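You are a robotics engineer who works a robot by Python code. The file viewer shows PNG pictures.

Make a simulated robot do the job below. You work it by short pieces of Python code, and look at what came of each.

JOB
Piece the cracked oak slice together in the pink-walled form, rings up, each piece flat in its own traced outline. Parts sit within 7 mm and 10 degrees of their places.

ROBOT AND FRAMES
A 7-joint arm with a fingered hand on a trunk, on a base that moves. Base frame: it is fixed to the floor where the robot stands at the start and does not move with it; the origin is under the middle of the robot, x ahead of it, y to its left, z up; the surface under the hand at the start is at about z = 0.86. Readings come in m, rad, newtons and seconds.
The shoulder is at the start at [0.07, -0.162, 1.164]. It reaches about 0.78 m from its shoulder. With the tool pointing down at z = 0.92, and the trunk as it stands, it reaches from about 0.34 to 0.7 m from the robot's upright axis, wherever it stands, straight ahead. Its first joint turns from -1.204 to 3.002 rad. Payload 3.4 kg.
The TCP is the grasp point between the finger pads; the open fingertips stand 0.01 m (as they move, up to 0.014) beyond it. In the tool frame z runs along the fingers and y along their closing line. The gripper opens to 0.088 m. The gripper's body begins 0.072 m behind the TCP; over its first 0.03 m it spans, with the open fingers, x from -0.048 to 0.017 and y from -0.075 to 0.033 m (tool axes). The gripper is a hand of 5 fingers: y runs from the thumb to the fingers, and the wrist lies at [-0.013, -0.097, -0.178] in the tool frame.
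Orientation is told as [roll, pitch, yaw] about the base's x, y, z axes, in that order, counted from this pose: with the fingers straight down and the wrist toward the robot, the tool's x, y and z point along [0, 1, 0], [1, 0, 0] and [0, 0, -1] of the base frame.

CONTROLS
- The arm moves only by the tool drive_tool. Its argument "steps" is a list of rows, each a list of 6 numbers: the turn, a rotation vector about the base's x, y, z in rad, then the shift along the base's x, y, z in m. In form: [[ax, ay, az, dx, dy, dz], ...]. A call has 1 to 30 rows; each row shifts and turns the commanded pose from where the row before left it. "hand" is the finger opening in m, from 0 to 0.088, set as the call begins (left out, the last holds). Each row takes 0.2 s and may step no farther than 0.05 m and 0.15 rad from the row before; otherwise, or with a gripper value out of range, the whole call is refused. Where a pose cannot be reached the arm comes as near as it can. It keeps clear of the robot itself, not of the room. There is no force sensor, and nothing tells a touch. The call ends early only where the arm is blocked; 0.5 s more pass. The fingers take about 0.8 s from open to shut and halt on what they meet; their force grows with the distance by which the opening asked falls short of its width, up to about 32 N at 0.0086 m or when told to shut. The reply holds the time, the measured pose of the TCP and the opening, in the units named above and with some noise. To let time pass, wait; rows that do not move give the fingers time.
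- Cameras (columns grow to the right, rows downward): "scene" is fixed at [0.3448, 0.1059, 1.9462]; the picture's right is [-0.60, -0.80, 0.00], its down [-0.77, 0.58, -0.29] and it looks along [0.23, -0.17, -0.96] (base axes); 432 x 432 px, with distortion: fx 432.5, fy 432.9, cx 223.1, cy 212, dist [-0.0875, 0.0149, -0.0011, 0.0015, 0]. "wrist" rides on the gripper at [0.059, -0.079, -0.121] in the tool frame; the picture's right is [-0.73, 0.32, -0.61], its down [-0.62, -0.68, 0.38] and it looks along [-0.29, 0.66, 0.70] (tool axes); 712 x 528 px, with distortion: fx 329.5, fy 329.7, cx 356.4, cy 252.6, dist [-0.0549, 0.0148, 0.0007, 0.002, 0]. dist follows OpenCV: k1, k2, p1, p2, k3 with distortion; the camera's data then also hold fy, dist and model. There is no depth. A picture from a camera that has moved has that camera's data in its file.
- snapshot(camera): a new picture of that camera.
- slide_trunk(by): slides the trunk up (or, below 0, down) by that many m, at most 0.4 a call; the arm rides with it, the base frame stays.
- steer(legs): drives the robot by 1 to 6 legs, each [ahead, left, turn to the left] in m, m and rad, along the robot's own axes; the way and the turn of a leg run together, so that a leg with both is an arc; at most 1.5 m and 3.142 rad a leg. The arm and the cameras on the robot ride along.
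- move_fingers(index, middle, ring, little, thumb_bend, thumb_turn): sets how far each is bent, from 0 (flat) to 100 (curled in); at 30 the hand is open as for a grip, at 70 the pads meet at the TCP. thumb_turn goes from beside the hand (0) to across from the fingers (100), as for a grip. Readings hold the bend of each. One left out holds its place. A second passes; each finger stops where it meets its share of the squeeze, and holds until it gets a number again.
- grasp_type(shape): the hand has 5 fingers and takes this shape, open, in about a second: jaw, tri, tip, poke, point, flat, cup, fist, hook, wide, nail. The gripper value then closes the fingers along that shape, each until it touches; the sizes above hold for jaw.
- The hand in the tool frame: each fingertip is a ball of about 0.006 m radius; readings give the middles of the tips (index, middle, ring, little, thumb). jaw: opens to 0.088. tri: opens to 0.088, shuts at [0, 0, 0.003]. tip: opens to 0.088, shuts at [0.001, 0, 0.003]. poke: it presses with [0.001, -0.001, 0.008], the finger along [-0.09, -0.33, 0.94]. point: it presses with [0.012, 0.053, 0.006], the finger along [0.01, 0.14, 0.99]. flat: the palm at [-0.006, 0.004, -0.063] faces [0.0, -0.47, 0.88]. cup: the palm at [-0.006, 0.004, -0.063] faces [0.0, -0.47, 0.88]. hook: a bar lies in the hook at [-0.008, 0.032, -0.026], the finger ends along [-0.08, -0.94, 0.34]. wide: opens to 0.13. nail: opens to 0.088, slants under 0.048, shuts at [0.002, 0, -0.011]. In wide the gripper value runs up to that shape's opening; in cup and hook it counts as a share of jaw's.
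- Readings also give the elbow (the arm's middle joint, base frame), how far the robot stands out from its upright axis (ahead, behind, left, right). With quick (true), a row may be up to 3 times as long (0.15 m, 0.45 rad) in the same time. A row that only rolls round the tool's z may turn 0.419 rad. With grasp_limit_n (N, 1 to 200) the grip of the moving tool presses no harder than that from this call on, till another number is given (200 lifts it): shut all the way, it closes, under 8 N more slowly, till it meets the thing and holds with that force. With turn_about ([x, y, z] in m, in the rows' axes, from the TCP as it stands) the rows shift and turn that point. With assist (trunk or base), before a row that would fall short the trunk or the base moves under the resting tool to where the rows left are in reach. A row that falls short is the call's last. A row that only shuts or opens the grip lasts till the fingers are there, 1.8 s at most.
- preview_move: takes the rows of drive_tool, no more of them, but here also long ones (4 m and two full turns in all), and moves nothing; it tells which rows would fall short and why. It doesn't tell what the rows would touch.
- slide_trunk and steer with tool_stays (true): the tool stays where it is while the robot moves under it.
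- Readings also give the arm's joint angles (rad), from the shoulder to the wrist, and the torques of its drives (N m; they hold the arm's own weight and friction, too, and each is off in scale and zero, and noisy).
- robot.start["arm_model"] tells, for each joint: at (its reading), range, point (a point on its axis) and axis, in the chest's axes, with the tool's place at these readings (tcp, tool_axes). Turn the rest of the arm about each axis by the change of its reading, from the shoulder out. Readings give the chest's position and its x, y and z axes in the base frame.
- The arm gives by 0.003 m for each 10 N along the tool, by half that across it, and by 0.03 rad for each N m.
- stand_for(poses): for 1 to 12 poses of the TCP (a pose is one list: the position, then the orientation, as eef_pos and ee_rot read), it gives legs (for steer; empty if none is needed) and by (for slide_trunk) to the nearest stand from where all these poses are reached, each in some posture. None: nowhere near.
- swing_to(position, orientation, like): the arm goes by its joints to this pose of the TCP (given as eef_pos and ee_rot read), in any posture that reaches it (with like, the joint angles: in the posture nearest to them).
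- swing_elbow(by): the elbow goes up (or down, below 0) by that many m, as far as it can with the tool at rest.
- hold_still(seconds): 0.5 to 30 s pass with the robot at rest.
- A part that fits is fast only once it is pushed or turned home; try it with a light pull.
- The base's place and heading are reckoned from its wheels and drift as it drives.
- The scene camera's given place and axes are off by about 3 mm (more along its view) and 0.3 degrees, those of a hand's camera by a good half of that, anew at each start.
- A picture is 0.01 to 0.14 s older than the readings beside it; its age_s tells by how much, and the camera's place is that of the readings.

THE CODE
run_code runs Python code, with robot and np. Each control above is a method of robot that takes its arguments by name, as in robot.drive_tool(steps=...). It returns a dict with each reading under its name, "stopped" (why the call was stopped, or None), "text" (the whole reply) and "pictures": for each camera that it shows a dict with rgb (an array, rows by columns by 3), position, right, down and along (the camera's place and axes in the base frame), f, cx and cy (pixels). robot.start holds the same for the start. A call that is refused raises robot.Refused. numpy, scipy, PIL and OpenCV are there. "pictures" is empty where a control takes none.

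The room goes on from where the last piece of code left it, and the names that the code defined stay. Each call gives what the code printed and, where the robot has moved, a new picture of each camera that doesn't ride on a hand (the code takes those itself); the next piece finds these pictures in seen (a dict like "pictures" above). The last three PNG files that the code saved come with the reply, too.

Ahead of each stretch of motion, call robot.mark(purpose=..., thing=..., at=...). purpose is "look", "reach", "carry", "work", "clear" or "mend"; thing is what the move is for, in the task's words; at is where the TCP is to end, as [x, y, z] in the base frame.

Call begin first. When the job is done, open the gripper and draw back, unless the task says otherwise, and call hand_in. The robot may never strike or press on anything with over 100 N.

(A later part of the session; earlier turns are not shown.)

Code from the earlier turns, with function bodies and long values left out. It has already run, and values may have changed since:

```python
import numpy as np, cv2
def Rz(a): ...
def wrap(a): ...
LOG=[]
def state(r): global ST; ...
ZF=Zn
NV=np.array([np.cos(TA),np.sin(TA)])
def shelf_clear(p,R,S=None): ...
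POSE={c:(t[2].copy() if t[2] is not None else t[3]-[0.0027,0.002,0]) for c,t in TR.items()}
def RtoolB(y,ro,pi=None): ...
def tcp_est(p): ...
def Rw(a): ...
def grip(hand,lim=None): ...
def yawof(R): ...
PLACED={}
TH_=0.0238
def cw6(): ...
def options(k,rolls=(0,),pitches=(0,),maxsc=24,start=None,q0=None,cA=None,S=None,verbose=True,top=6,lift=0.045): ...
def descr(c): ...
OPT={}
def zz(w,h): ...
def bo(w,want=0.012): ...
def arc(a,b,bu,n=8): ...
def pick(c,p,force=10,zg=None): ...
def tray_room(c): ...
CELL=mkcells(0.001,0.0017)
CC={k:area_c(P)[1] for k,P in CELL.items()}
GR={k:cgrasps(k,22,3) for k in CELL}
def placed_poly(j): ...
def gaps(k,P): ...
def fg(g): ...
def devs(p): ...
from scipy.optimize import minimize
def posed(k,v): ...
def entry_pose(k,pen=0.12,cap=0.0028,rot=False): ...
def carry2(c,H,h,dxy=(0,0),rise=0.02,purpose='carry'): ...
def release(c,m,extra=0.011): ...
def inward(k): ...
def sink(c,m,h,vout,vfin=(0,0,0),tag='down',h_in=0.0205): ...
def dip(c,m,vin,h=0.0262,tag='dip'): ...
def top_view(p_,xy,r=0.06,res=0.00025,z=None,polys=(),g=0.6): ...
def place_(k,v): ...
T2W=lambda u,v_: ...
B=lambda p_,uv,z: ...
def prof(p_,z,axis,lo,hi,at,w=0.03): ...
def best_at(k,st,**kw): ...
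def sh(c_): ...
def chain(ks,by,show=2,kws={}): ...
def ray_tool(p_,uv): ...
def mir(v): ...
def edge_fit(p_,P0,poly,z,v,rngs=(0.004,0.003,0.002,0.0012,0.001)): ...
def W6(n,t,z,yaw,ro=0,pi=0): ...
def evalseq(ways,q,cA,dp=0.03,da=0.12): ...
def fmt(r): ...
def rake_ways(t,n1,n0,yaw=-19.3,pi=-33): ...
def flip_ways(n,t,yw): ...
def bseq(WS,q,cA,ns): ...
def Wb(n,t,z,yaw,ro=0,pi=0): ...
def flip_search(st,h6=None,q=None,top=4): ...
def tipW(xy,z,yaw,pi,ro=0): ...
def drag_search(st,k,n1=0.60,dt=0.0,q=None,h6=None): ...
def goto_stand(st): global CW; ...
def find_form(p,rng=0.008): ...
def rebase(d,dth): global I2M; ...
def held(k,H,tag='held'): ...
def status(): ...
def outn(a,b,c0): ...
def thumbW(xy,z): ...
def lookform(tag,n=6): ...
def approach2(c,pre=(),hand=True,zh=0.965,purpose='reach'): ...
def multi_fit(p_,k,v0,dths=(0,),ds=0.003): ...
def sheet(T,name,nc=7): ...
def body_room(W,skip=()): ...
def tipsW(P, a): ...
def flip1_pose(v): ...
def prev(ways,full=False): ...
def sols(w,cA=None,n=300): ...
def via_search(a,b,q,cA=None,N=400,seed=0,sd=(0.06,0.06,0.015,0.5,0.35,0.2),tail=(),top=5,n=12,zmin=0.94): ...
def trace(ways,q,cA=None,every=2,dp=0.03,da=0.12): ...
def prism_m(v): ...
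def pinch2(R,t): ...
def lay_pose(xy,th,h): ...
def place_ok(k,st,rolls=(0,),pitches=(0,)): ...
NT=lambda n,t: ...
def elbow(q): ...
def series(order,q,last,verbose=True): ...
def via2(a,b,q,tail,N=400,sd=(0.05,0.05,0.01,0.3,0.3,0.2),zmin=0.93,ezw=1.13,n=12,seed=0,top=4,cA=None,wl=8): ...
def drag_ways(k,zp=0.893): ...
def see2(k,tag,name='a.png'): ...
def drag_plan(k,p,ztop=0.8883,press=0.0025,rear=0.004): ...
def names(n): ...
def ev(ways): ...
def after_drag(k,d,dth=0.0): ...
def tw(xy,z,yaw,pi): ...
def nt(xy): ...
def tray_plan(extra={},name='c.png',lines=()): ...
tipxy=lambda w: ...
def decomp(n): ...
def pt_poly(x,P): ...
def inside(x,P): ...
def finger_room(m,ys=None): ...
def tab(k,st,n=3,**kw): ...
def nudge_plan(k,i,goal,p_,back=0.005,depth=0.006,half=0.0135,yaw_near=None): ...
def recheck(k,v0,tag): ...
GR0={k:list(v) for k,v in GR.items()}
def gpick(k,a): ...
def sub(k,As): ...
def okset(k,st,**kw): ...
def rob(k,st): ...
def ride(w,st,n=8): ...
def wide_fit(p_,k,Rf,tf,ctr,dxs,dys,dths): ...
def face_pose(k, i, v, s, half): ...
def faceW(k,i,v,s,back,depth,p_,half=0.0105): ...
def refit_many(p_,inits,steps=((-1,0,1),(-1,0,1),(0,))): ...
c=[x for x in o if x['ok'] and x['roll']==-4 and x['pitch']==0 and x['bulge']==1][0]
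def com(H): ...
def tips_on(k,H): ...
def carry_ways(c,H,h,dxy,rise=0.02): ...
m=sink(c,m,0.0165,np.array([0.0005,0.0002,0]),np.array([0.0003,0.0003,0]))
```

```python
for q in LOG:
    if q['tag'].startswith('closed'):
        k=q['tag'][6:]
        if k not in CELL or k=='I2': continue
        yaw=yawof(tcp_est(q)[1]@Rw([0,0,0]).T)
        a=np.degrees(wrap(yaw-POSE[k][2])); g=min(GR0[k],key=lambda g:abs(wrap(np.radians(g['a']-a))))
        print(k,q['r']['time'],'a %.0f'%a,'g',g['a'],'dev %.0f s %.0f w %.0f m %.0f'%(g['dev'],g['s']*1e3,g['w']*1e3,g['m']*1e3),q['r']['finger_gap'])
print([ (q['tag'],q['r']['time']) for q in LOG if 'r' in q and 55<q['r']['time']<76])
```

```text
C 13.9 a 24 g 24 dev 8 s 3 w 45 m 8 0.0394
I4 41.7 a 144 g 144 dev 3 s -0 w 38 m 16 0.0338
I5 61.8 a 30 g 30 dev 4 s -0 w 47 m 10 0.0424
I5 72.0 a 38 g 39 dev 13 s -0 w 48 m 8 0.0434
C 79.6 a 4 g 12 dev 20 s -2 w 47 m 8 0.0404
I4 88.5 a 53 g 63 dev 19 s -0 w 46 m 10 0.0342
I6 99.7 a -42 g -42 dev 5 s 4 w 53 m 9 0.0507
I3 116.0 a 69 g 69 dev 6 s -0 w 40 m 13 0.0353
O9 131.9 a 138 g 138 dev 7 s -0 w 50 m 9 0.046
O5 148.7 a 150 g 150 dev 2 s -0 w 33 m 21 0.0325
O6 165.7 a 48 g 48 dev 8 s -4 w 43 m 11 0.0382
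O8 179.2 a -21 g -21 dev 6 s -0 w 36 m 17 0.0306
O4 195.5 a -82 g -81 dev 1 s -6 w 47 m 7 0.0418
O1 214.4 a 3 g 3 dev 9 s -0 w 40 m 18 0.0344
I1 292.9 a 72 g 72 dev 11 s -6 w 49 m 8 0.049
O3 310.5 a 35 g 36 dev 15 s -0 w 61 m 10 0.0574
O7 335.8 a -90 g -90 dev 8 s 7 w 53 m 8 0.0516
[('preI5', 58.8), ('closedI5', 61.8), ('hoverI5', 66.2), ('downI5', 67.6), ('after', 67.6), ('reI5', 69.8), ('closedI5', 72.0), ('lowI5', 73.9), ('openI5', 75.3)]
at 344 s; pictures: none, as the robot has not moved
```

```python
def setp(k,v): PLACED[k]=(Rz(v[2] if len(v)>2 else 0),np.r_[CC[k]+np.array(v[:2]),ZF+TH_])
def bestgap(k):
    f=lambda x:-min(gaps(k,posed(k,np.array([x[0]*1e-3,x[1]*1e-3,np.radians(x[2])]))).values())
    r=minimize(f,np.zeros(3),method='Nelder-Mead',options=dict(initial_simplex=np.r_[np.zeros((1,3)),np.eye(3)],xatol=0.05,fatol=1e-5))
    g=gaps(k,posed(k,np.array([r.x[0]*1e-3,r.x[1]*1e-3,np.radians(r.x[2])])))
    return r.x.round(1),fg(g)
print(gaps('O11',CELL['O11']))
for v11 in [(0,0),(-0.0007,0.0005),(0.0003,0.001),(-0.0005,0.0015),(0.001,0.0005)]:
    setp('O11',v11); print('O11',v11,fg(gaps('O11',placed_poly('O11'))),'\n   O12',bestgap('O12'),'\n   O10',bestgap('O10')); del PLACED['O11']
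print('O12 open',bestgap('O12'))
for v12 in [(0,0.0005),(-0.0008,0.0013)]:
    setp('O12',v12); print('O12',v12,fg(gaps('O12',placed_poly('O12'))),' O11',bestgap('O11'))
    for v11 in [(0,0.0005),(0.0005,0.0005)]:
        setp('O11',v11); print('   O11',v11,fg(gaps('O11',placed_poly('O11'))),'O10',bestgap('O10')); del PLACED['O11']
    del PLACED['O12']
```

```text
{'I6': np.float64(0.002326537077452064), 'W': np.float64(0.0016999999999999654)}
O11 (0, 0) {'I6': 2.3, 'W': 1.7} 
   O12 (array([-0.2,  1.2,  0.1]), {'I1': 2.4, 'I6': 2.0, 'O1': 1.1, 'O11': 1.1, 'W': 1.1}) 
   O10 (array([ 0.4,  0.1, -0.3]), {'I6': 2.5, 'O9': 1.5, 'O11': 1.5, 'W': 1.5})
O11 (-0.0007, 0.0005) {'I6': 2.2, 'W': 1.5} 
   O12 (array([-0.6,  1.2,  0.6]), {'I1': 2.1, 'I6': 1.7, 'O1': 1.4, 'O11': 1.4, 'W': 1.4}) 
   O10 (array([ 0.1,  0.5, -0.1]), {'I6': 3.0, 'O9': 1.2, 'O11': 1.2, 'W': 1.2})
O11 (0.0003, 0.001) {'I6': 3.3, 'W': 0.7} 
   O12 (array([-0.3,  1.2,  0.4]), {'I1': 2.3, 'I6': 1.9, 'O1': 1.2, 'O11': 1.2, 'W': 1.2}) 
   O10 (array([ 0.4,  0.1, -0.3]), {'I6': 2.5, 'O9': 1.5, 'O11': 1.5, 'W': 1.5})
O11 (-0.0005, 0.0015) {'I6': 3.1, 'W': 0.4} 
   O12 (array([-0.8,  1.2,  0.7]), {'I1': 2.1, 'I6': 1.5, 'O1': 1.5, 'O11': 1.7, 'W': 1.5}) 
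   O10 (array([ 0. ,  0.5, -0.3]), {'I6': 2.9, 'O9': 1.1, 'O11': 1.1, 'W': 1.1})
O11 (0.001, 0.0005) {'I6': 3.4, 'W': 0.6} 
   O12 (array([0.1, 1.1, 0.1]), {'I1': 2.6, 'I6': 2.3, 'O1': 0.9, 'O11': 0.9, 'W': 0.9}) 
   O10 (array([ 0.9, -0.4, -0.2]), {'I6': 2.1, 'O9': 1.8, 'O11': 1.8, 'W': 1.8})
O12 open (array([-0.8,  1.2,  0.7]), {'I1': 2.1, 'I6': 1.5, 'O1': 1.5, 'W': 1.5})
O12 (0, 0.0005) {'I1': 2.0, 'I6': 2.1, 'O1': 0.3, 'W': 1.4}  O11 (array([-0.5, -0.1,  0.2]), {'I6': 2.0, 'O12': 2.0, 'W': 2.0})
   O11 (0, 0.0005) {'I6': 2.7, 'O12': 2.0, 'W': 1.2} O10 (array([ 0.5,  0.1, -0. ]), {'I6': 2.6, 'O9': 1.4, 'O11': 1.4, 'W': 1.4})
   O11 (0.0005, 0.0005) {'I6': 3.0, 'O12': 1.6, 'W': 1.0} O10 (array([ 0.6, -0.1, -0.1]), {'I6': 2.3, 'O9': 1.6, 'O11': 1.6, 'W': 1.6})
O12 (-0.0008, 0.0013) {'I1': 2.3, 'I6': 1.4, 'O1': 1.3, 'W': 1.4}  O11 (array([-1.5,  0.5,  0.6]), {'I6': 1.8, 'O12': 1.8, 'W': 1.8})
   O11 (0, 0.0005) {'I6': 2.7, 'O12': 0.9, 'W': 1.2} O10 (array([ 0.5,  0.1, -0. ]), {'I6': 2.6, 'O9': 1.4, 'O11': 1.4, 'W': 1.4})
   O11 (0.0005, 0.0005) {'I6': 3.0, 'O12': 0.5, 'W': 1.0} O10 (array([ 0.6, -0.1, -0.1]), {'I6': 2.3, 'O9': 1.6, 'O11': 1.6, 'W': 1.6})
at 344 s; pictures: none, as the robot has not moved
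```

```python
c=OPT['O12'][0]; descr(c)
s0=cw6(); s1=bo(zz(s0,0.945)); ha=bo(zz(c['wa'],0.965))
ws=[zz(s0,s0[2]+0.022),s1]+arc(s1,ha,c['bulge'])
print(fmt(ev(ws)),prev(ws+[c['wa']]))
for c_ in OPT['O12'][:3]: descr(c_)
p,u,fr=approach2(c)
print(tray_room(c),devs(p),ST['finger_gap'])
```

```text
O12 ok  pick    4 place  -54 ro   0 pi   0 bu 0 dev 17 sc 17 s  0 w 44 drop 1 clr  54 mar 0.05 trav 12.0 err   0   0 cost 35.4 ['O1', 'O11']
e  0 c 86 m0.05 tr 5.4 ez1.23 None
O12 ok  pick    4 place  -54 ro   0 pi   0 bu 0 dev 17 sc 17 s  0 w 44 drop 1 clr  54 mar 0.05 trav 12.0 err   0   0 cost 35.4 ['O1', 'O11']
O12 ok  pick    7 place  -51 ro   0 pi   0 bu 0 dev 19 sc 19 s  0 w 44 drop 1 clr  53 mar 0.05 trav 12.2 err   0   0 cost 37.6 ['O1', 'O11']
O12 ok  pick    1 place  -57 ro   0 pi   0 bu 0 dev 20 sc 20 s  0 w 44 drop 1 clr  55 mar 0.05 trav 11.8 err   0   0 cost 38.2 ['O1', 'O11']
rows 16 stopped None t 348.8 pos [ 0.5097 -0.2579  0.9679] dev mm [-1.4 -0.7  2.9] rot dev [ 0.008 -0.003 -0.008] gap 0.0685 q [ 2.09  1.52 -2.41  1.49  1.88 -0.64 -0.4 ]
 prism [0.06 0.03] deg 0.17 grow -0.03 fit 0.78 0.15
seen O12 [ 0.5109 -0.2557  1.0223] moved mm [ 0.7 -0.2] deg 0.3 fit 0.97 0.15 free z 0.8891 bark 2.1
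(np.float64(0.06796577098042639), 'I2') [-2.4 -1.7  1.6] 0.0685
at 349 s; pictures: scene, a.png
```

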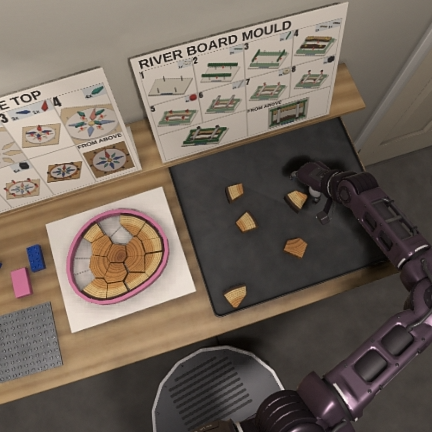

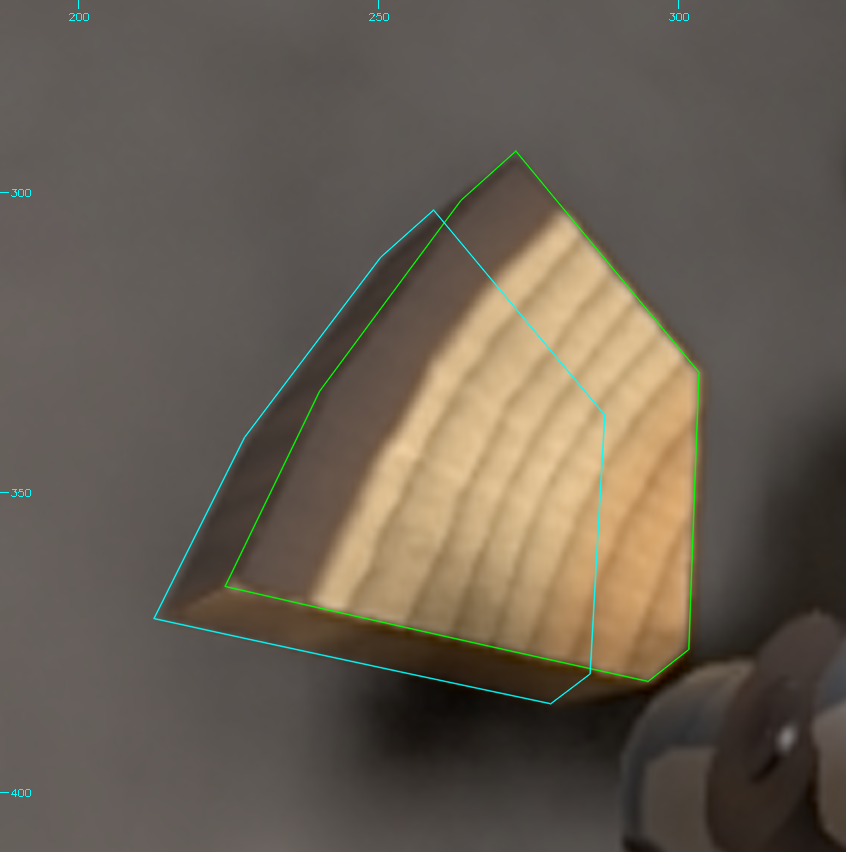

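```python
wa=c['wa']; wb=c['wb']; la=bo(zz(wa,0.932)); hb=bo(zz(wb,0.95))
for bu in (0,1):
    ws=[zz(wa,0.91),wa,zz(wa,0.912),la]+arc(la,hb,bu)+[zz(wb,0.93),zz(wb,0.91)]
    r_=ev(ws); print(bu,fmt(r_),r_[0],prev(ws))
assert r_[1]<0.002
H=pick(c,p,force=4,d=0.0082)
print(com(H),c['w']); tips_on('O12',H)
```

```text
0 e  0 c 54 m0.05 tr 6.4 ez1.19 [ 1.5091 -0.2524 -2.1948  0.76    1.3366 -1.3108  1.9782] None
1 e  0 c -4 m0.05 tr 5.8 ez1.19 [ 1.5091 -0.2524 -2.1948  0.76    1.3366 -1.3108  1.9782] None
rows 5 stopped None t 351.0 pos [ 0.5128 -0.2581  0.8857] dev mm [-1.  -1.4  3.5] rot dev [-0.001 -0.    -0.005] gap 0.0646 q [ 1.7   1.37 -2.35  1.36  2.29 -0.35 -0.74]
grip t 353.2 None gap 0.0392 index [0.0005 0.025  0.0041] thumb [ 0.0007 -0.0273  0.0033] bend [52.0, 95.0, 97.0, 98.0, 51.0, 100.0] pos [0.5129, -0.2582, 0.8855]
 held {'ncc': 0.99, 'nt': 213, 'ne': 23, 'et': 0.023, 'ee': 0.068, 'sd': array([9.34, 6.93, 3.24, 0.37, 0.21, 0.52])} moved mm [-0.4  0.4  1.1] deg -0.2 tilt [0.23 0.76] depth mm [8.3 7.8]
[ 3.1 -1.9  7.6] 0.04447631205684524
index [ 13.6 -23.3  -8.3] edge 3 at 14.4 of 32.8, dist 4.1
thumb [-16.9  19.2  -7.8] edge 0 at 20.2 of 45.7, dist 4.3
at 353 s; pictures: scene, b.png
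```

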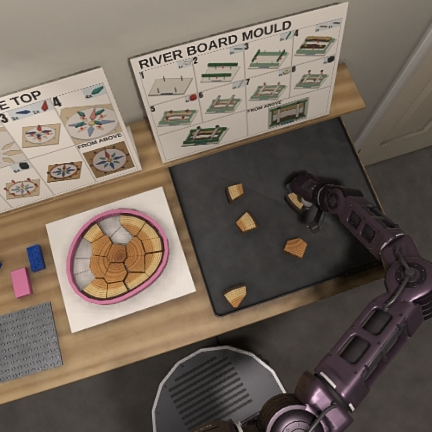

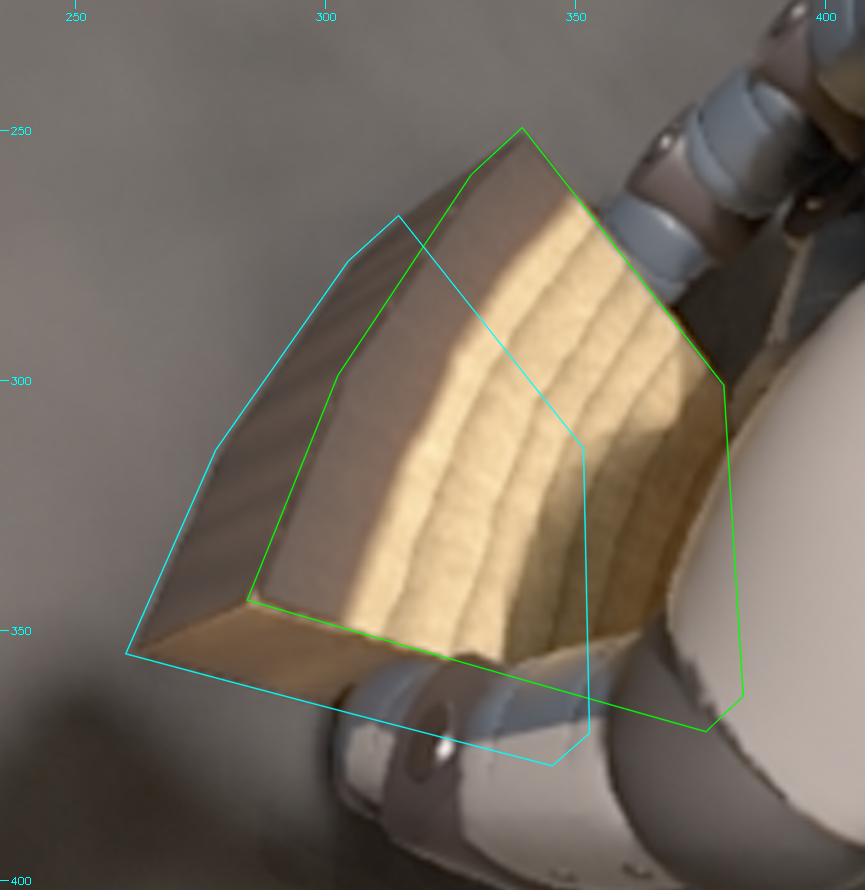

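```python
assert c['bulge']==0
v=entry_pose('O12')
ws=carry_ways(c,H,0.033,v[:2]); r_=ev(ws); print(fmt(r_),prev(ws)); assert r_[1]<0.002 and r_[2]>0.01
m=carry2(c,H,0.033,v[:2]+inward('O12')*0.0006)
print(com(m[5]))
```

```text
entry O12 [-0.84  1.38 -0.01] {'I1': 2.4, 'I6': 1.4, 'O1': 1.4, 'W': 1.4}
e  0 c 56 m0.05 tr 5.4 ez1.21 None
rows 19 stopped None t 358.2 pos [0.7279 0.2521 0.9324] dev mm [-0.1 -1.1  3.4] rot dev [ 0.003 -0.002 -0.004] gap 0.0377 q [ 1.54 -0.2  -2.07  0.88  1.24 -1.4   2.02]
 joint nl 11 nr 129 med e 0.12 shift [ 1.21  4.66 -0.14] rot [ 0.26 -0.09  0.37] vs lines [-0.13  0.32  0.1 ]
   {'I5': ((0.0, 0.1, -0.0), (0.99, 283)), 'C': ((-0.0, 0.1, 0.0), (0.98, 109)), 'I4': ((-0.1, 0.0, -0.0), (0.98, 233)), 'I6': ((-0.0, 0.1, -0.1), (0.98, 245)), 'I3': ((-0.0, 0.0, -0.0), (0.95, 166)), 'O6': ((-0.1, -0.2, 0.1), (0.93, 259)), 'O1': ((-0.0, 0.0, -0.1), (0.98, 26)), 'O7': ((0.0, 0.1, -0.2), (0.98, 156))} unused {'O9': (0.99, 16), 'O5': (0.71, 35), 'O4': (0.53, 2), 'O3': (0.39, 3)}
 piece {'ncc': 0.96, 'nt': 226, 'ne': 22, 'et': 0.037, 'ee': 0.058} slip [-0.09  0.49  0.39] [ 0.99 -1.44 -1.24]
 piece vs cell mm [-1.28  0.53 33.04] deg [-0.09  1.47  1.03]
 gap 0.0377 depth [7.5 7. ] dev [-0.8 -0.8  2.1]
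 gaps now {'I1': 0.8, 'I6': 0.3, 'O1': 1.4, 'W': 2.7}
[ 2.7 -1.6  8. ]
at 358 s; pictures: scene, c.png
```

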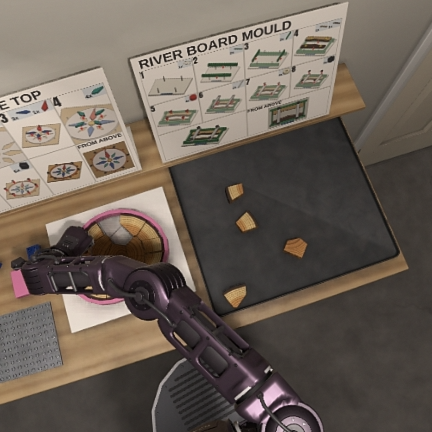

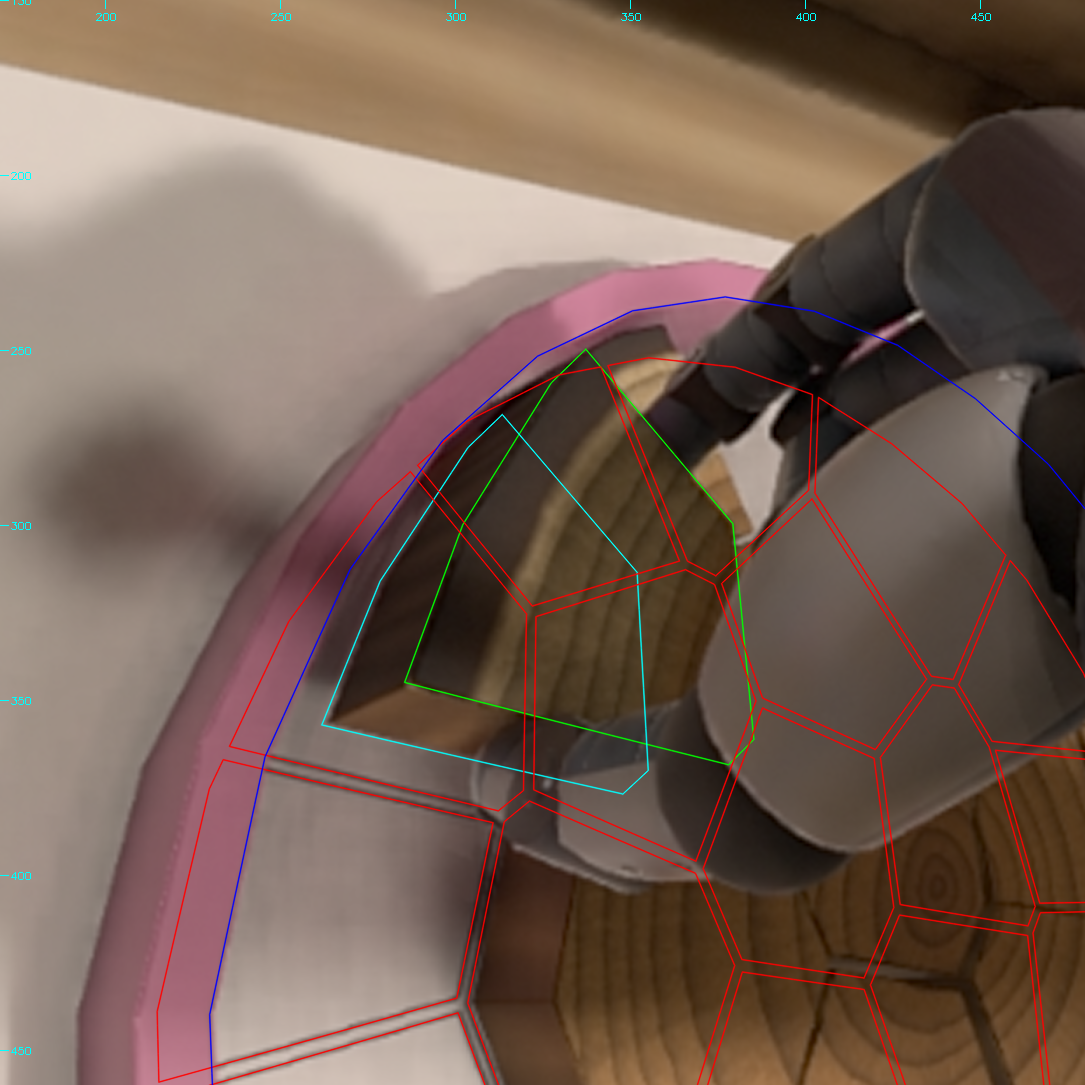

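```python
v=entry_pose('O12')
m=dip(c,m,v[:2]+inward('O12')*0.0003,h=0.026)
finger_room(m,[0.034])
```

```text
entry O12 [-0.85  1.38  0.  ] {'I1': 2.4, 'I6': 1.4, 'O1': 1.4, 'W': 1.4}
 move mm [ 0.2  0.8 -7.1] deg [-1.1  1.3 -0.8]
rows 3 stopped None t 359.1 pos [0.7265 0.2538 0.9243] dev mm [-1.7 -0.1  2.4] gap 0.0388 q [ 1.53 -0.21 -2.08  0.87  1.22 -1.4   2.06]
 joint nl 6 nr 121 med e 0.13 shift [1.94 5.66 0.61] rot [ 0.28 -0.1   0.33] vs lines [-0.13  0.39  0.13]
   {'I5': ((0.1, 0.1, -0.1), (0.99, 285)), 'C': ((0.0, 0.1, 0.0), (0.98, 109)), 'I4': ((-0.0, 0.0, -0.0), (0.98, 233)), 'I6': ((0.0, 0.1, -0.0), (0.98, 229)), 'I3': ((-0.1, -0.0, 0.0), (0.94, 153)), 'O6': ((-0.1, -0.1, 0.1), (0.93, 183)), 'O1': ((-0.0, -0.0, -0.0), (0.97, 46)), 'O7': ((0.0, 0.0, -0.2), (0.98, 170))} unused {'O9': (0.99, 17), 'I1': (0.47, 2), 'O3': (0.41, 17)}
 piece {'ncc': 0.97, 'nt': 227, 'ne': 25, 'et': 0.038, 'ee': 0.09} slip [ 0.84 -0.53 -0.29] [-0.02  0.78  1.21]
 piece vs cell mm [-1.22  2.52 26.66] deg [ 0.23 -0.41 -1.33]
 gaps now {'I1': 3.2, 'I6': 1.3, 'O1': 2.1, 'W': 0.1}
 dev [-0.6  0.5  3.3] depth [7.7 6.3] [52.0, 98.0, 100.0, 100.0, 50.0, 100.0]
index 0 [740.3 228.  920.3] O1 -8.1 wall 15.8 | index 0.02 [742.9 223.1 940.4] O1 -17.2 wall 11.5 | 
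thumb 0 [709.8 270.8 921.6] I6 20.1 wall 16.7 | thumb 0.02 [705.6 275.8 941.5] I6 17.6 wall 11.6 | 
index34 0 [745.  220.3 921.1] O1 -16.9 wall 14.2 | index34 0.02 [747.6 215.4 941.2] O1 -26.0 wall 9.7 | 
thumb34 0 [706.4 276.3 919.9] I6 22.0 wall 14.4 | thumb34 0.02 [702.2 281.3 939.7] I6 19.4 wall 9.1 |
at 359 s; pictures: scene, c.png
```

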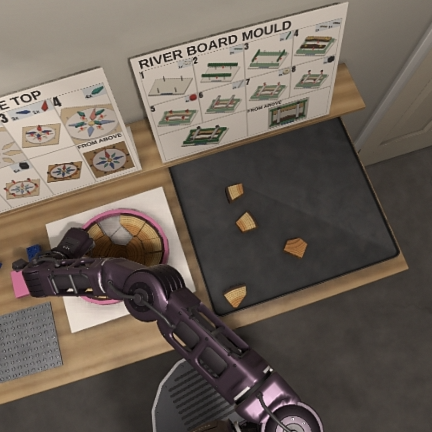

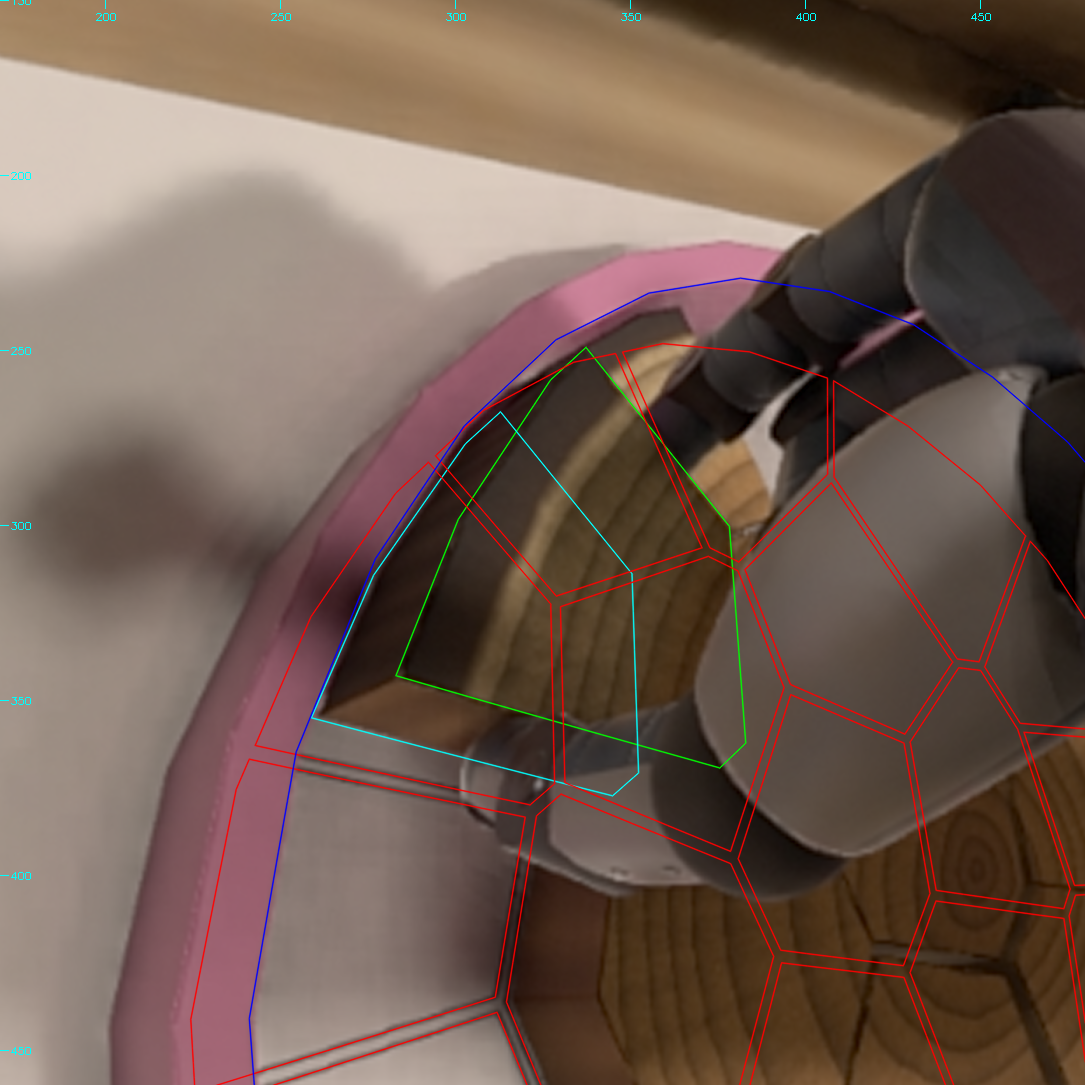

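```python
m=dip(c,m,v[:2]+inward('O12')*0.0001,h=0.0252)
tips_on('O12',m[5])
```

```text
move mm [ 0.4 -1.3 -1.4] deg [ 1.3 -0.5  0.1]
rows 3 stopped None t 359.8 pos [0.7279 0.2521 0.9239] dev mm [-0.7 -0.6  3.4] gap 0.0388 q [ 1.5  -0.19 -2.03  0.88  1.15 -1.41  2.05]
 joint nl 8 nr 116 med e 0.10 shift [0.97 4.65 0.3 ] rot [ 0.25 -0.01  0.43] vs lines [-0.12  0.35  0.1 ]
   {'I5': ((0.0, 0.0, -0.0), (0.99, 277)), 'C': ((-0.0, 0.1, 0.0), (0.98, 127)), 'I4': ((-0.0, 0.0, -0.0), (0.98, 233)), 'I6': ((0.0, 0.0, -0.0), (0.98, 238)), 'I3': ((-0.1, 0.0, -0.1), (0.95, 173)), 'O6': ((-0.1, -0.1, 0.0), (0.92, 206)), 'O1': ((-0.1, 0.0, -0.0), (0.95, 44)), 'O7': ((0.0, 0.0, -0.1), (0.98, 143))} unused {'O9': (0.99, 4), 'I1': (0.51, 2), 'O3': (0.42, 17)}
 piece {'ncc': 0.97, 'nt': 227, 'ne': 25, 'et': 0.039, 'ee': 0.099} slip [ 0.   -0.   -0.01] [0.06 0.16 0.06]
 piece vs cell mm [-0.98  1.1  25.27] deg [ 0.41 -0.43 -0.41]
 gaps now {'I1': 2.3, 'I6': 1.4, 'O1': 1.1, 'W': 1.3}
 dev [-1.7 -0.5  2.9] depth [7.7 6.3] [52.0, 98.0, 100.0, 100.0, 50.0, 100.0]
index [ 13.2 -23.8  -7.7] edge 3 at 13.8 of 32.8, dist 4.5
thumb [-18.3  18.3  -6.3] edge 0 at 21.7 of 45.7, dist 4.9
at 360 s; pictures: scene, c.png
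```

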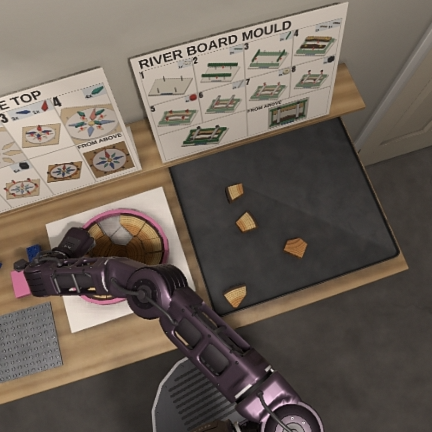

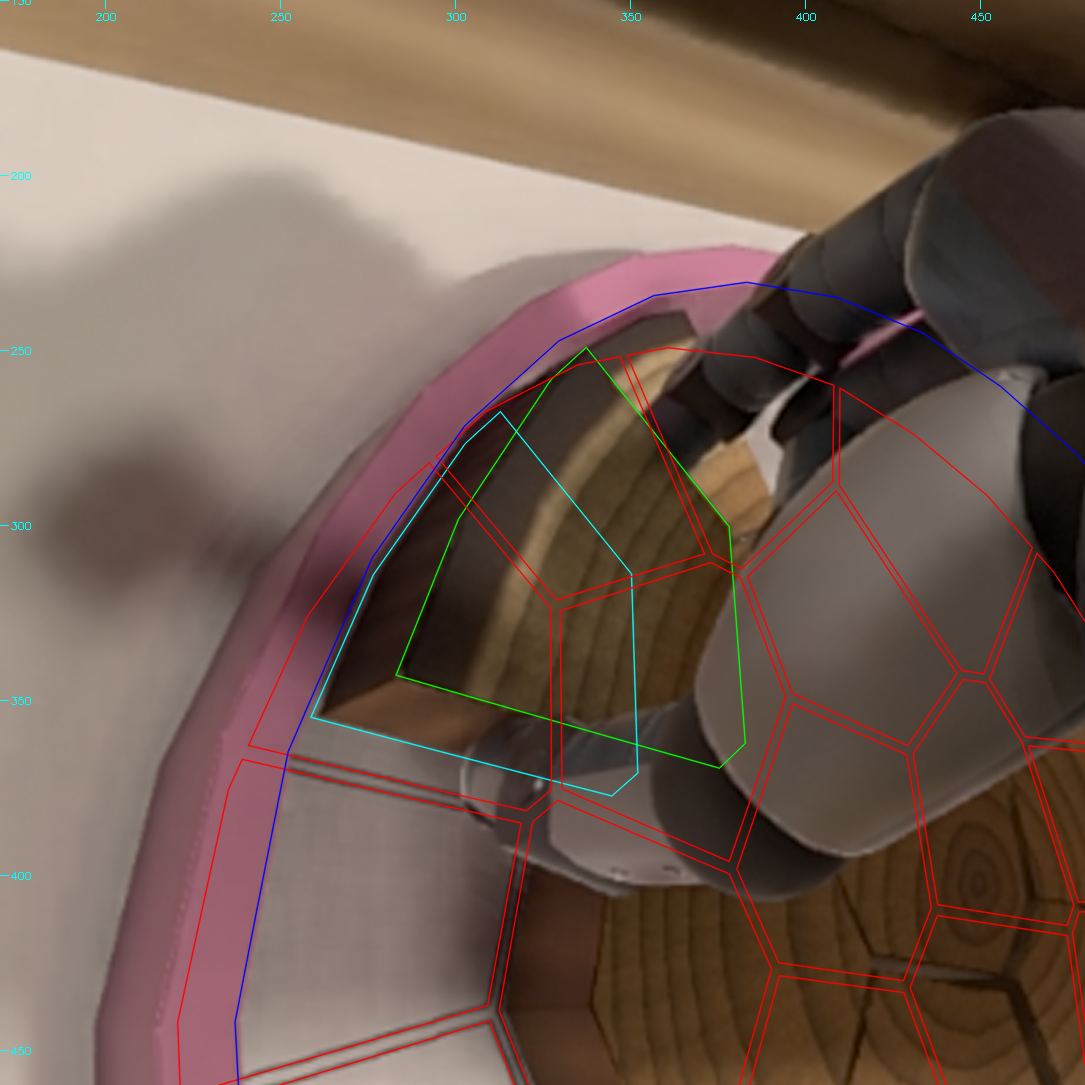

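```python
m=sink(c,m,0.0158,np.array([-0.0008,0.0015,0]),np.array([0.0001,0.0003,0]))
```

```text
move mm [0.2 0.4 0. ] [ 1.1 -0.8 -9.4] deg [ 0.4 -0.6 -0.1]
rows 4 stopped None t 361.1 pos [0.7279 0.251  0.9147] dev mm [-1.8 -0.9  3.7] gap 0.0388 q [ 1.45 -0.19 -1.99  0.84  1.09 -1.41  2.01]
 joint nl 3 nr 111 med e 0.09 shift [1.63 5.01 0.81] rot [ 0.28 -0.18  0.39] vs lines [-0.18  0.51  0.22]
   {'I5': ((0.0, 0.0, 0.0), (0.99, 255)), 'C': ((-0.0, 0.1, 0.1), (0.98, 158)), 'I4': ((-0.0, 0.0, -0.0), (0.98, 233)), 'I6': ((-0.0, 0.0, -0.0), (0.98, 244)), 'I3': ((-0.1, 0.0, 0.0), (0.96, 126)), 'O6': ((-0.1, -0.0, 0.0), (0.92, 176)), 'O1': ((0.0, -0.0, 0.0), (0.87, 56)), 'O7': ((0.0, 0.1, -0.1), (0.98, 108))} unused {'I1': (0.41, 3), 'O3': (0.38, 13)}
 piece {'ncc': 0.97, 'nt': 225, 'ne': 26, 'et': 0.039, 'ee': 0.113} slip [ 0.06 -0.04 -0.01] [-0.02  0.09 -0.02]
 piece vs cell mm [-0.19 -0.41 15.53] deg [-0.06 -0.    0.29]
 gaps now {'I1': 1.0, 'I6': 1.8, 'O1': -0.4, 'W': 1.9}
 dev [-1.4 -1.   3.3] depth [7.7 6.3] [52.0, 98.0, 100.0, 100.0, 50.0, 100.0]
at 361 s; pictures: scene, c.png
```

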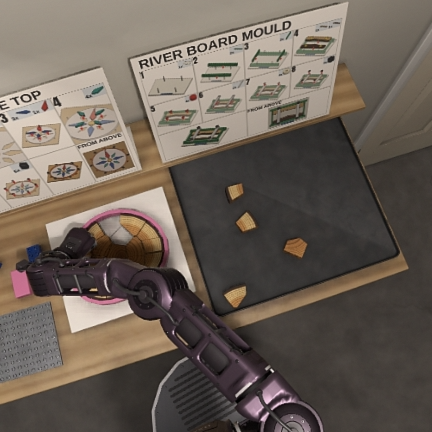

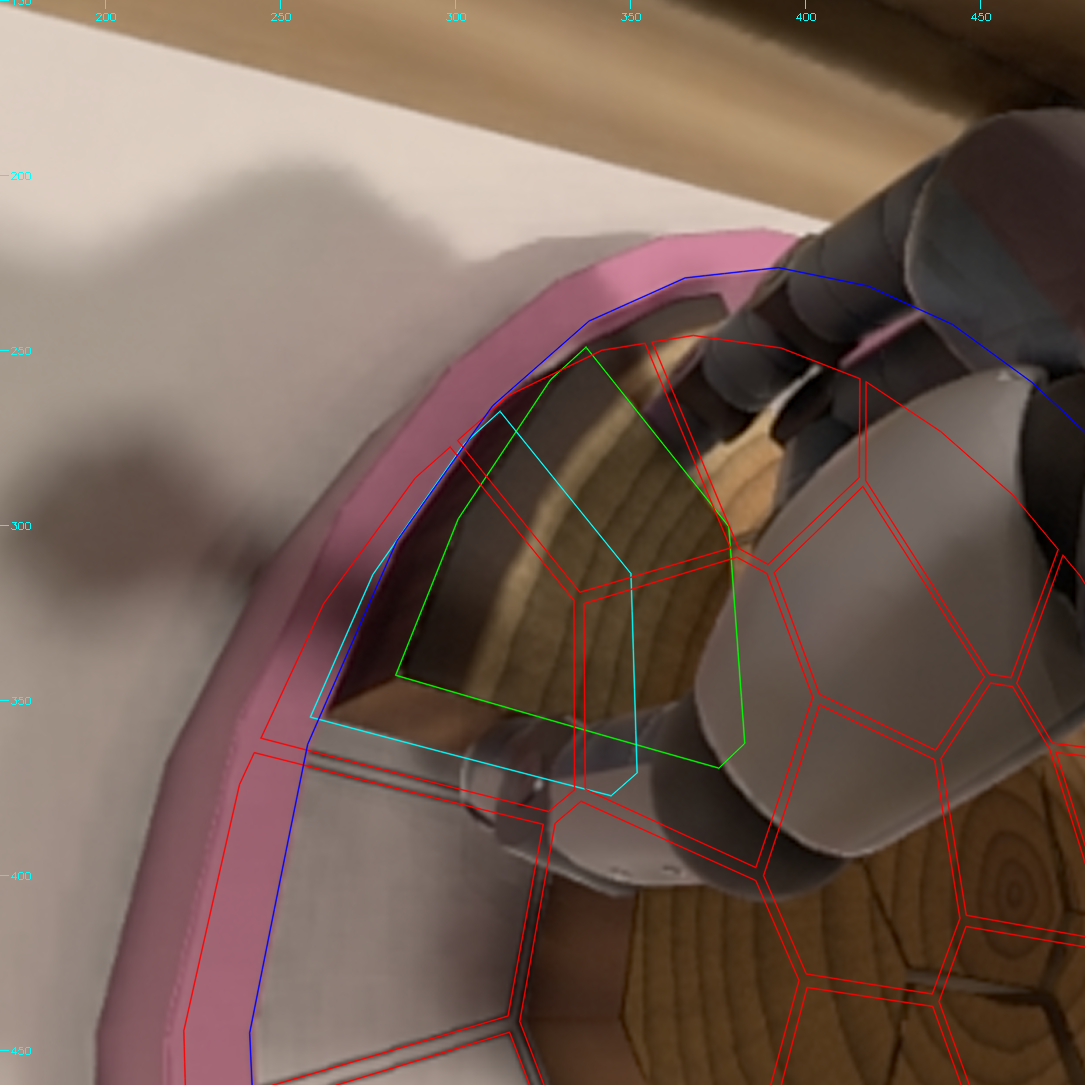

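```python
p=release(c,m,extra=0.009)
```

```text
grip t 362.4 None gap 0.0514 index [-0.0001  0.0323  0.0029] thumb [ 0.0004 -0.033   0.0016] bend [46.0, 93.0, 96.0, 98.0, 46.0, 100.0] pos [0.728, 0.2513, 0.9146]
 joint nl 0 nr 110 med e 0.10 shift [1.55 5.04 0.81] rot [ 0.31 -0.12  0.38] vs lines [-0.04 -0.02 -0.14]
   {'I5': ((-0.0, 0.0, 0.0), (0.99, 255)), 'C': ((-0.0, 0.1, 0.1), (0.98, 149)), 'I4': ((-0.0, -0.0, -0.0), (0.98, 233)), 'I6': ((-0.0, 0.1, 0.0), (0.98, 238)), 'I3': ((0.0, 0.0, -0.0), (0.95, 118)), 'O6': ((-0.0, -0.0, 0.0), (0.93, 173)), 'O1': ((0.0, -0.0, -0.1), (0.86, 139)), 'O7': ((0.0, 0.1, -0.1), (0.98, 108))} unused {'I1': (0.75, 18), 'O3': (0.36, 9)}
 flat fit {'ncc': 0.98, 'nt': 242, 'ne': 31, 'et': 0.045, 'ee': 0.086}
 piece vs cell mm [-0.15 -0.36  0.08] deg [-0.01  0.02  0.55]
 free fit {'ncc': 0.98, 'nt': 242, 'ne': 28, 'et': 0.03, 'ee': 0.055}
 piece vs cell mm [-0.16 -0.2   0.29] deg [-0.02  0.5   0.47]
 lies at [-0.15 -0.36] deg 0.55 {'I1': 1.0, 'I6': 1.9, 'O1': -0.2, 'W': 1.7}
at 362 s; pictures: scene, d.png
```

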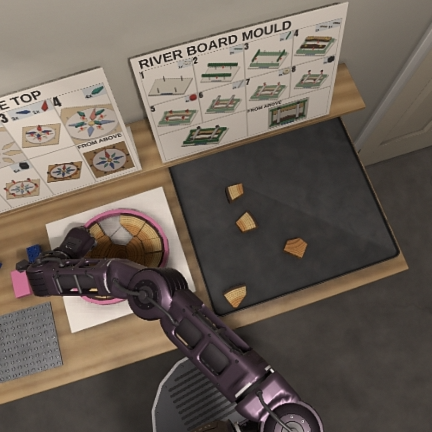

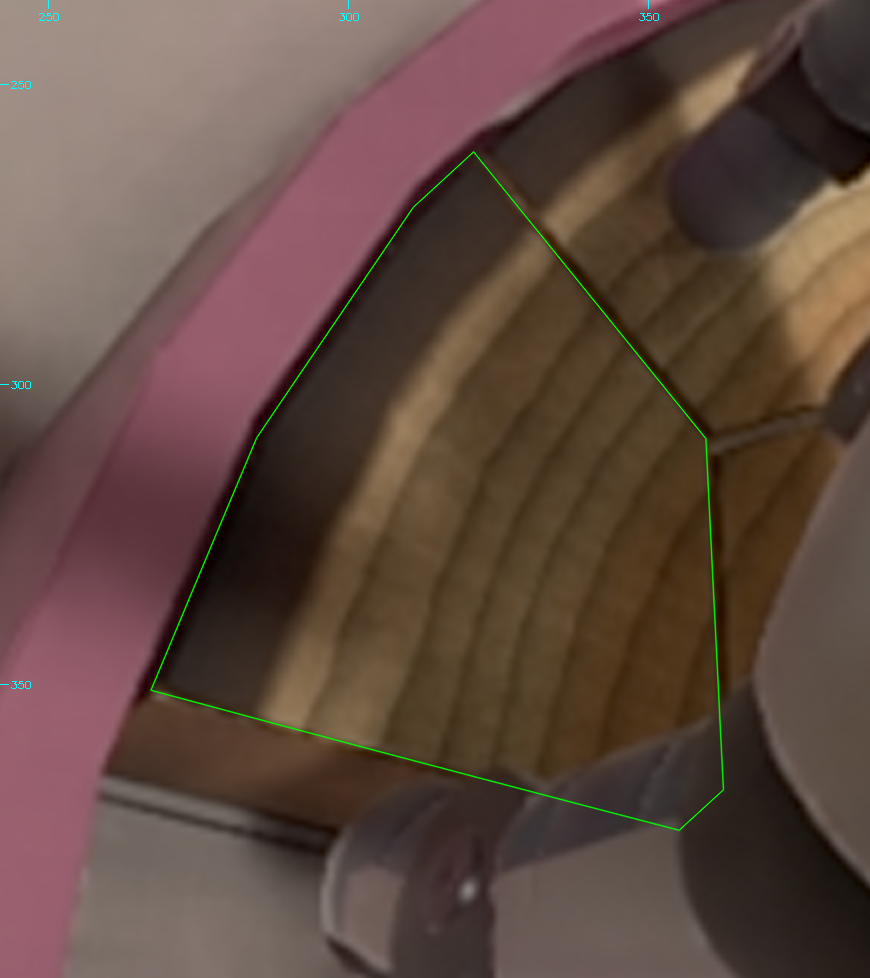

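```python
OPT['O11']=options('O11',pitches=(0,-5),maxsc=13)
for c_ in OPT['O11'][:8]: descr(c_)
c=OPT['O11'][0]; print(tray_room(c), POSE['O11'][:2]@NV)
wa=c['wa']
for z in (0.882,0.9,0.92,0.935,0.965):
    w=zz(wa,z); print(z,shelf_clear(w[None,:3],RtoolB(*w[None,3:].T)), (bo(w)-w)[:2]@NV)
```

```text
O11 ok  pick   -9 place  -27 ro   0 pi   0 bu 0 dev  9 sc  9 s  0 w 33 drop 1 clr  18 mar 0.05 trav  6.3 err   0   0 cost 23.8 ['O10', 'O12']
O11 ok  pick   66 place   48 ro   0 pi   0 bu 0 dev  7 sc  8 s -1 w 44 drop 2 clr  10 mar 0.05 trav  9.8 err   0   0 cost 26.4 ['I6', 'W']
O11 ok  pick   -9 place  -27 ro   0 pi   0 bu 0 dev  9 sc  9 s  0 w 33 drop 1 clr  18 mar 0.05 trav  6.3 err   0   0 cost 23.8 ['O10', 'O12']
O11 ok  pick   66 place   48 ro   0 pi   0 bu 0 dev  7 sc  8 s -1 w 44 drop 2 clr  10 mar 0.05 trav  9.8 err   0   0 cost 26.4 ['I6', 'W']
O11 ok  pick   -6 place  -24 ro   0 pi   0 bu 0 dev 12 sc 12 s  0 w 33 drop 1 clr  18 mar 0.05 trav  6.5 err   0   0 cost 26.6 ['O10', 'O12']
O11 ok  pick  -12 place  -30 ro   0 pi   0 bu 0 dev 12 sc 12 s  0 w 33 drop 1 clr  17 mar 0.05 trav  6.1 err   0   0 cost 26.7 ['O10', 'O12']
O11 ok  pick   -9 place  -27 ro   0 pi  -5 bu 0 dev  9 sc  9 s  0 w 33 drop 1 clr  20 mar 0.05 trav  6.3 err   0   0 cost 27.8 ['O10', 'O12']
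O11 ok  pick   63 place   45 ro   0 pi   0 bu 0 dev 10 sc 12 s -2 w 45 drop 2 clr  12 mar 0.05 trav  9.7 err   0   0 cost 30.5 ['I6', 'W']
O11 ok  pick   -6 place  -24 ro   0 pi  -5 bu 0 dev 12 sc 12 s  0 w 33 drop 1 clr  20 mar 0.05 trav  6.5 err   0   0 cost 30.6 ['O10', 'O12']
O11 ok  pick  -12 place  -30 ro   0 pi  -5 bu 0 dev 12 sc 12 s  0 w 33 drop 1 clr  19 mar 0.05 trav  6.1 err   0   0 cost 30.7 ['O10', 'O12']
(np.float64(0.021426694895647365), 'O10') 0.636988230699665
0.882 [0.0429] 0.0
0.9 [0.0317] 0.0
0.92 [0.0254] 0.0
0.935 [0.0226] 0.0
0.965 [0.0184] 0.0
at 362 s; pictures: none, as the robot has not moved
```

```python
p,u,fr=approach2(c)
print(tray_room(c),devs(p),ST['finger_gap'])
```

```text
rows 13 stopped None t 365.9 pos [ 0.6259 -0.1385  0.9686] dev mm [-1.5 -1.5  3.6] rot dev [-0.    -0.007 -0.008] gap 0.0514 q [ 1.74  1.14 -2.1   1.63  1.15 -0.66  0.78]
 prism [ 0.09 -0.5 ] deg 0.10 grow -0.36 fit 0.85 0.24
seen O11 [ 0.6255 -0.1382  0.2515] moved mm [-1.8 -2.2] deg -3.9 fit 0.98 0.12 free z 0.8873 bark 2.4
(np.float64(0.019969485176015586), 'O10') [-2.2 -0.3  2.6] 0.0514
at 366 s; pictures: scene, a.png
```

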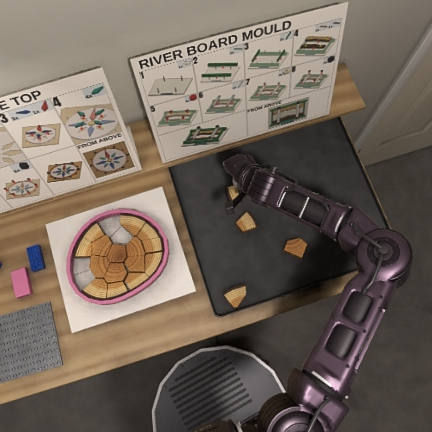

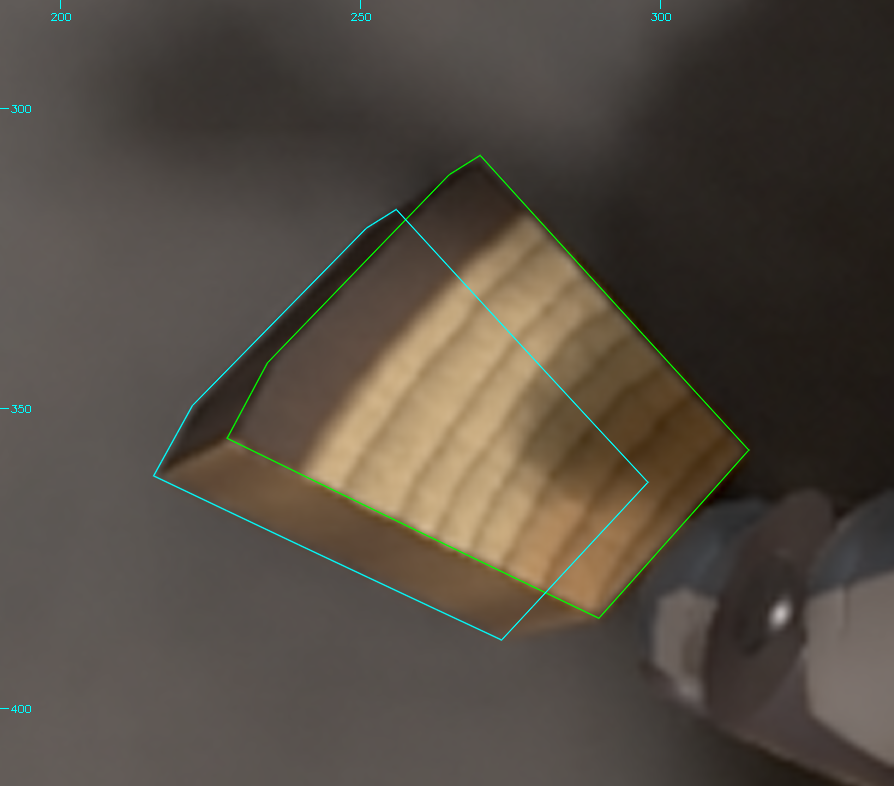

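```python
H=pick(c,p,force=4,d=0.0082)
print(com(H),c['w']); tips_on('O11',H)
```

```text
rows 5 stopped None t 368.0 pos [ 0.6269 -0.1398  0.8855] dev mm [-0.3 -0.9  3.9] rot dev [ 0.005 -0.004 -0.004] gap 0.0477 q [ 1.5   1.06 -2.07  1.51  0.91 -0.53  1.04]
grip t 369.4 None gap 0.0327 index [0.0001 0.0208 0.0021] thumb [ 0.0002 -0.0219  0.0018] bend [56.0, 94.0, 96.0, 97.0, 55.0, 100.0] pos [0.627, -0.1398, 0.885]
 held {'ncc': 0.91, 'nt': 160, 'ne': 25, 'et': 0.075, 'ee': 0.031, 'sd': array([10.53,  6.66,  3.69,  0.32,  0.35,  0.56])} moved mm [ 1.3 -1.7 -0.2] deg -0.4 tilt [0.23 0.31] depth mm [5.2 5.2]
[-0.4  0.5  8.7] 0.033329710594724365
index [18.3 -8.9 -5.2] edge 2 at 28.7 of 45.4, dist 3.2
thumb [-19.8  10.6  -5.2] edge 0 at 20.5 of 43.5, dist 5.7
at 369 s; pictures: scene, b.png
```

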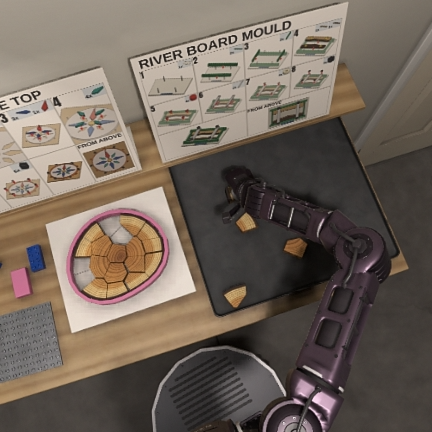

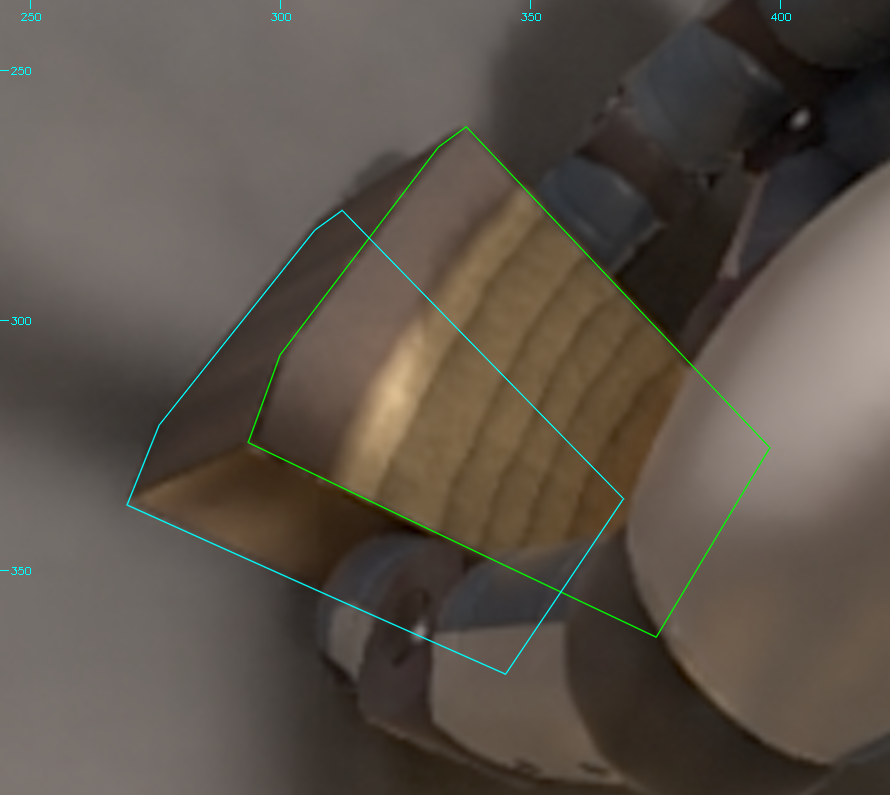

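```python
grip(0.0,4)
H=held('O11',H); print(com(H)); tips_on('O11',H)
```

```text
grip t 370.0 None gap 0.0304 index [0.0001 0.0208 0.0021] thumb [ 0.0002 -0.0219  0.0018] bend [56.0, 98.0, 99.0, 100.0, 56.0, 100.0] pos [0.627, -0.1398, 0.885]
 piece {'ncc': 0.9, 'nt': 155, 'ne': 25, 'et': 0.074, 'ee': 0.068} slip [ 0.35 -0.12  0.1 ] [ 0.74 -0.57 -0.95] tilt [1.06 0.72] depth [4.9 5.4]
[-0.1  0.2  8.7]
index [18.1 -9.5 -4.9] edge 2 at 28.1 of 45.4, dist 3.5
thumb [-19.6  10.5  -5.4] edge 0 at 20.5 of 43.5, dist 5.5
at 370 s; pictures: scene, b.png
```

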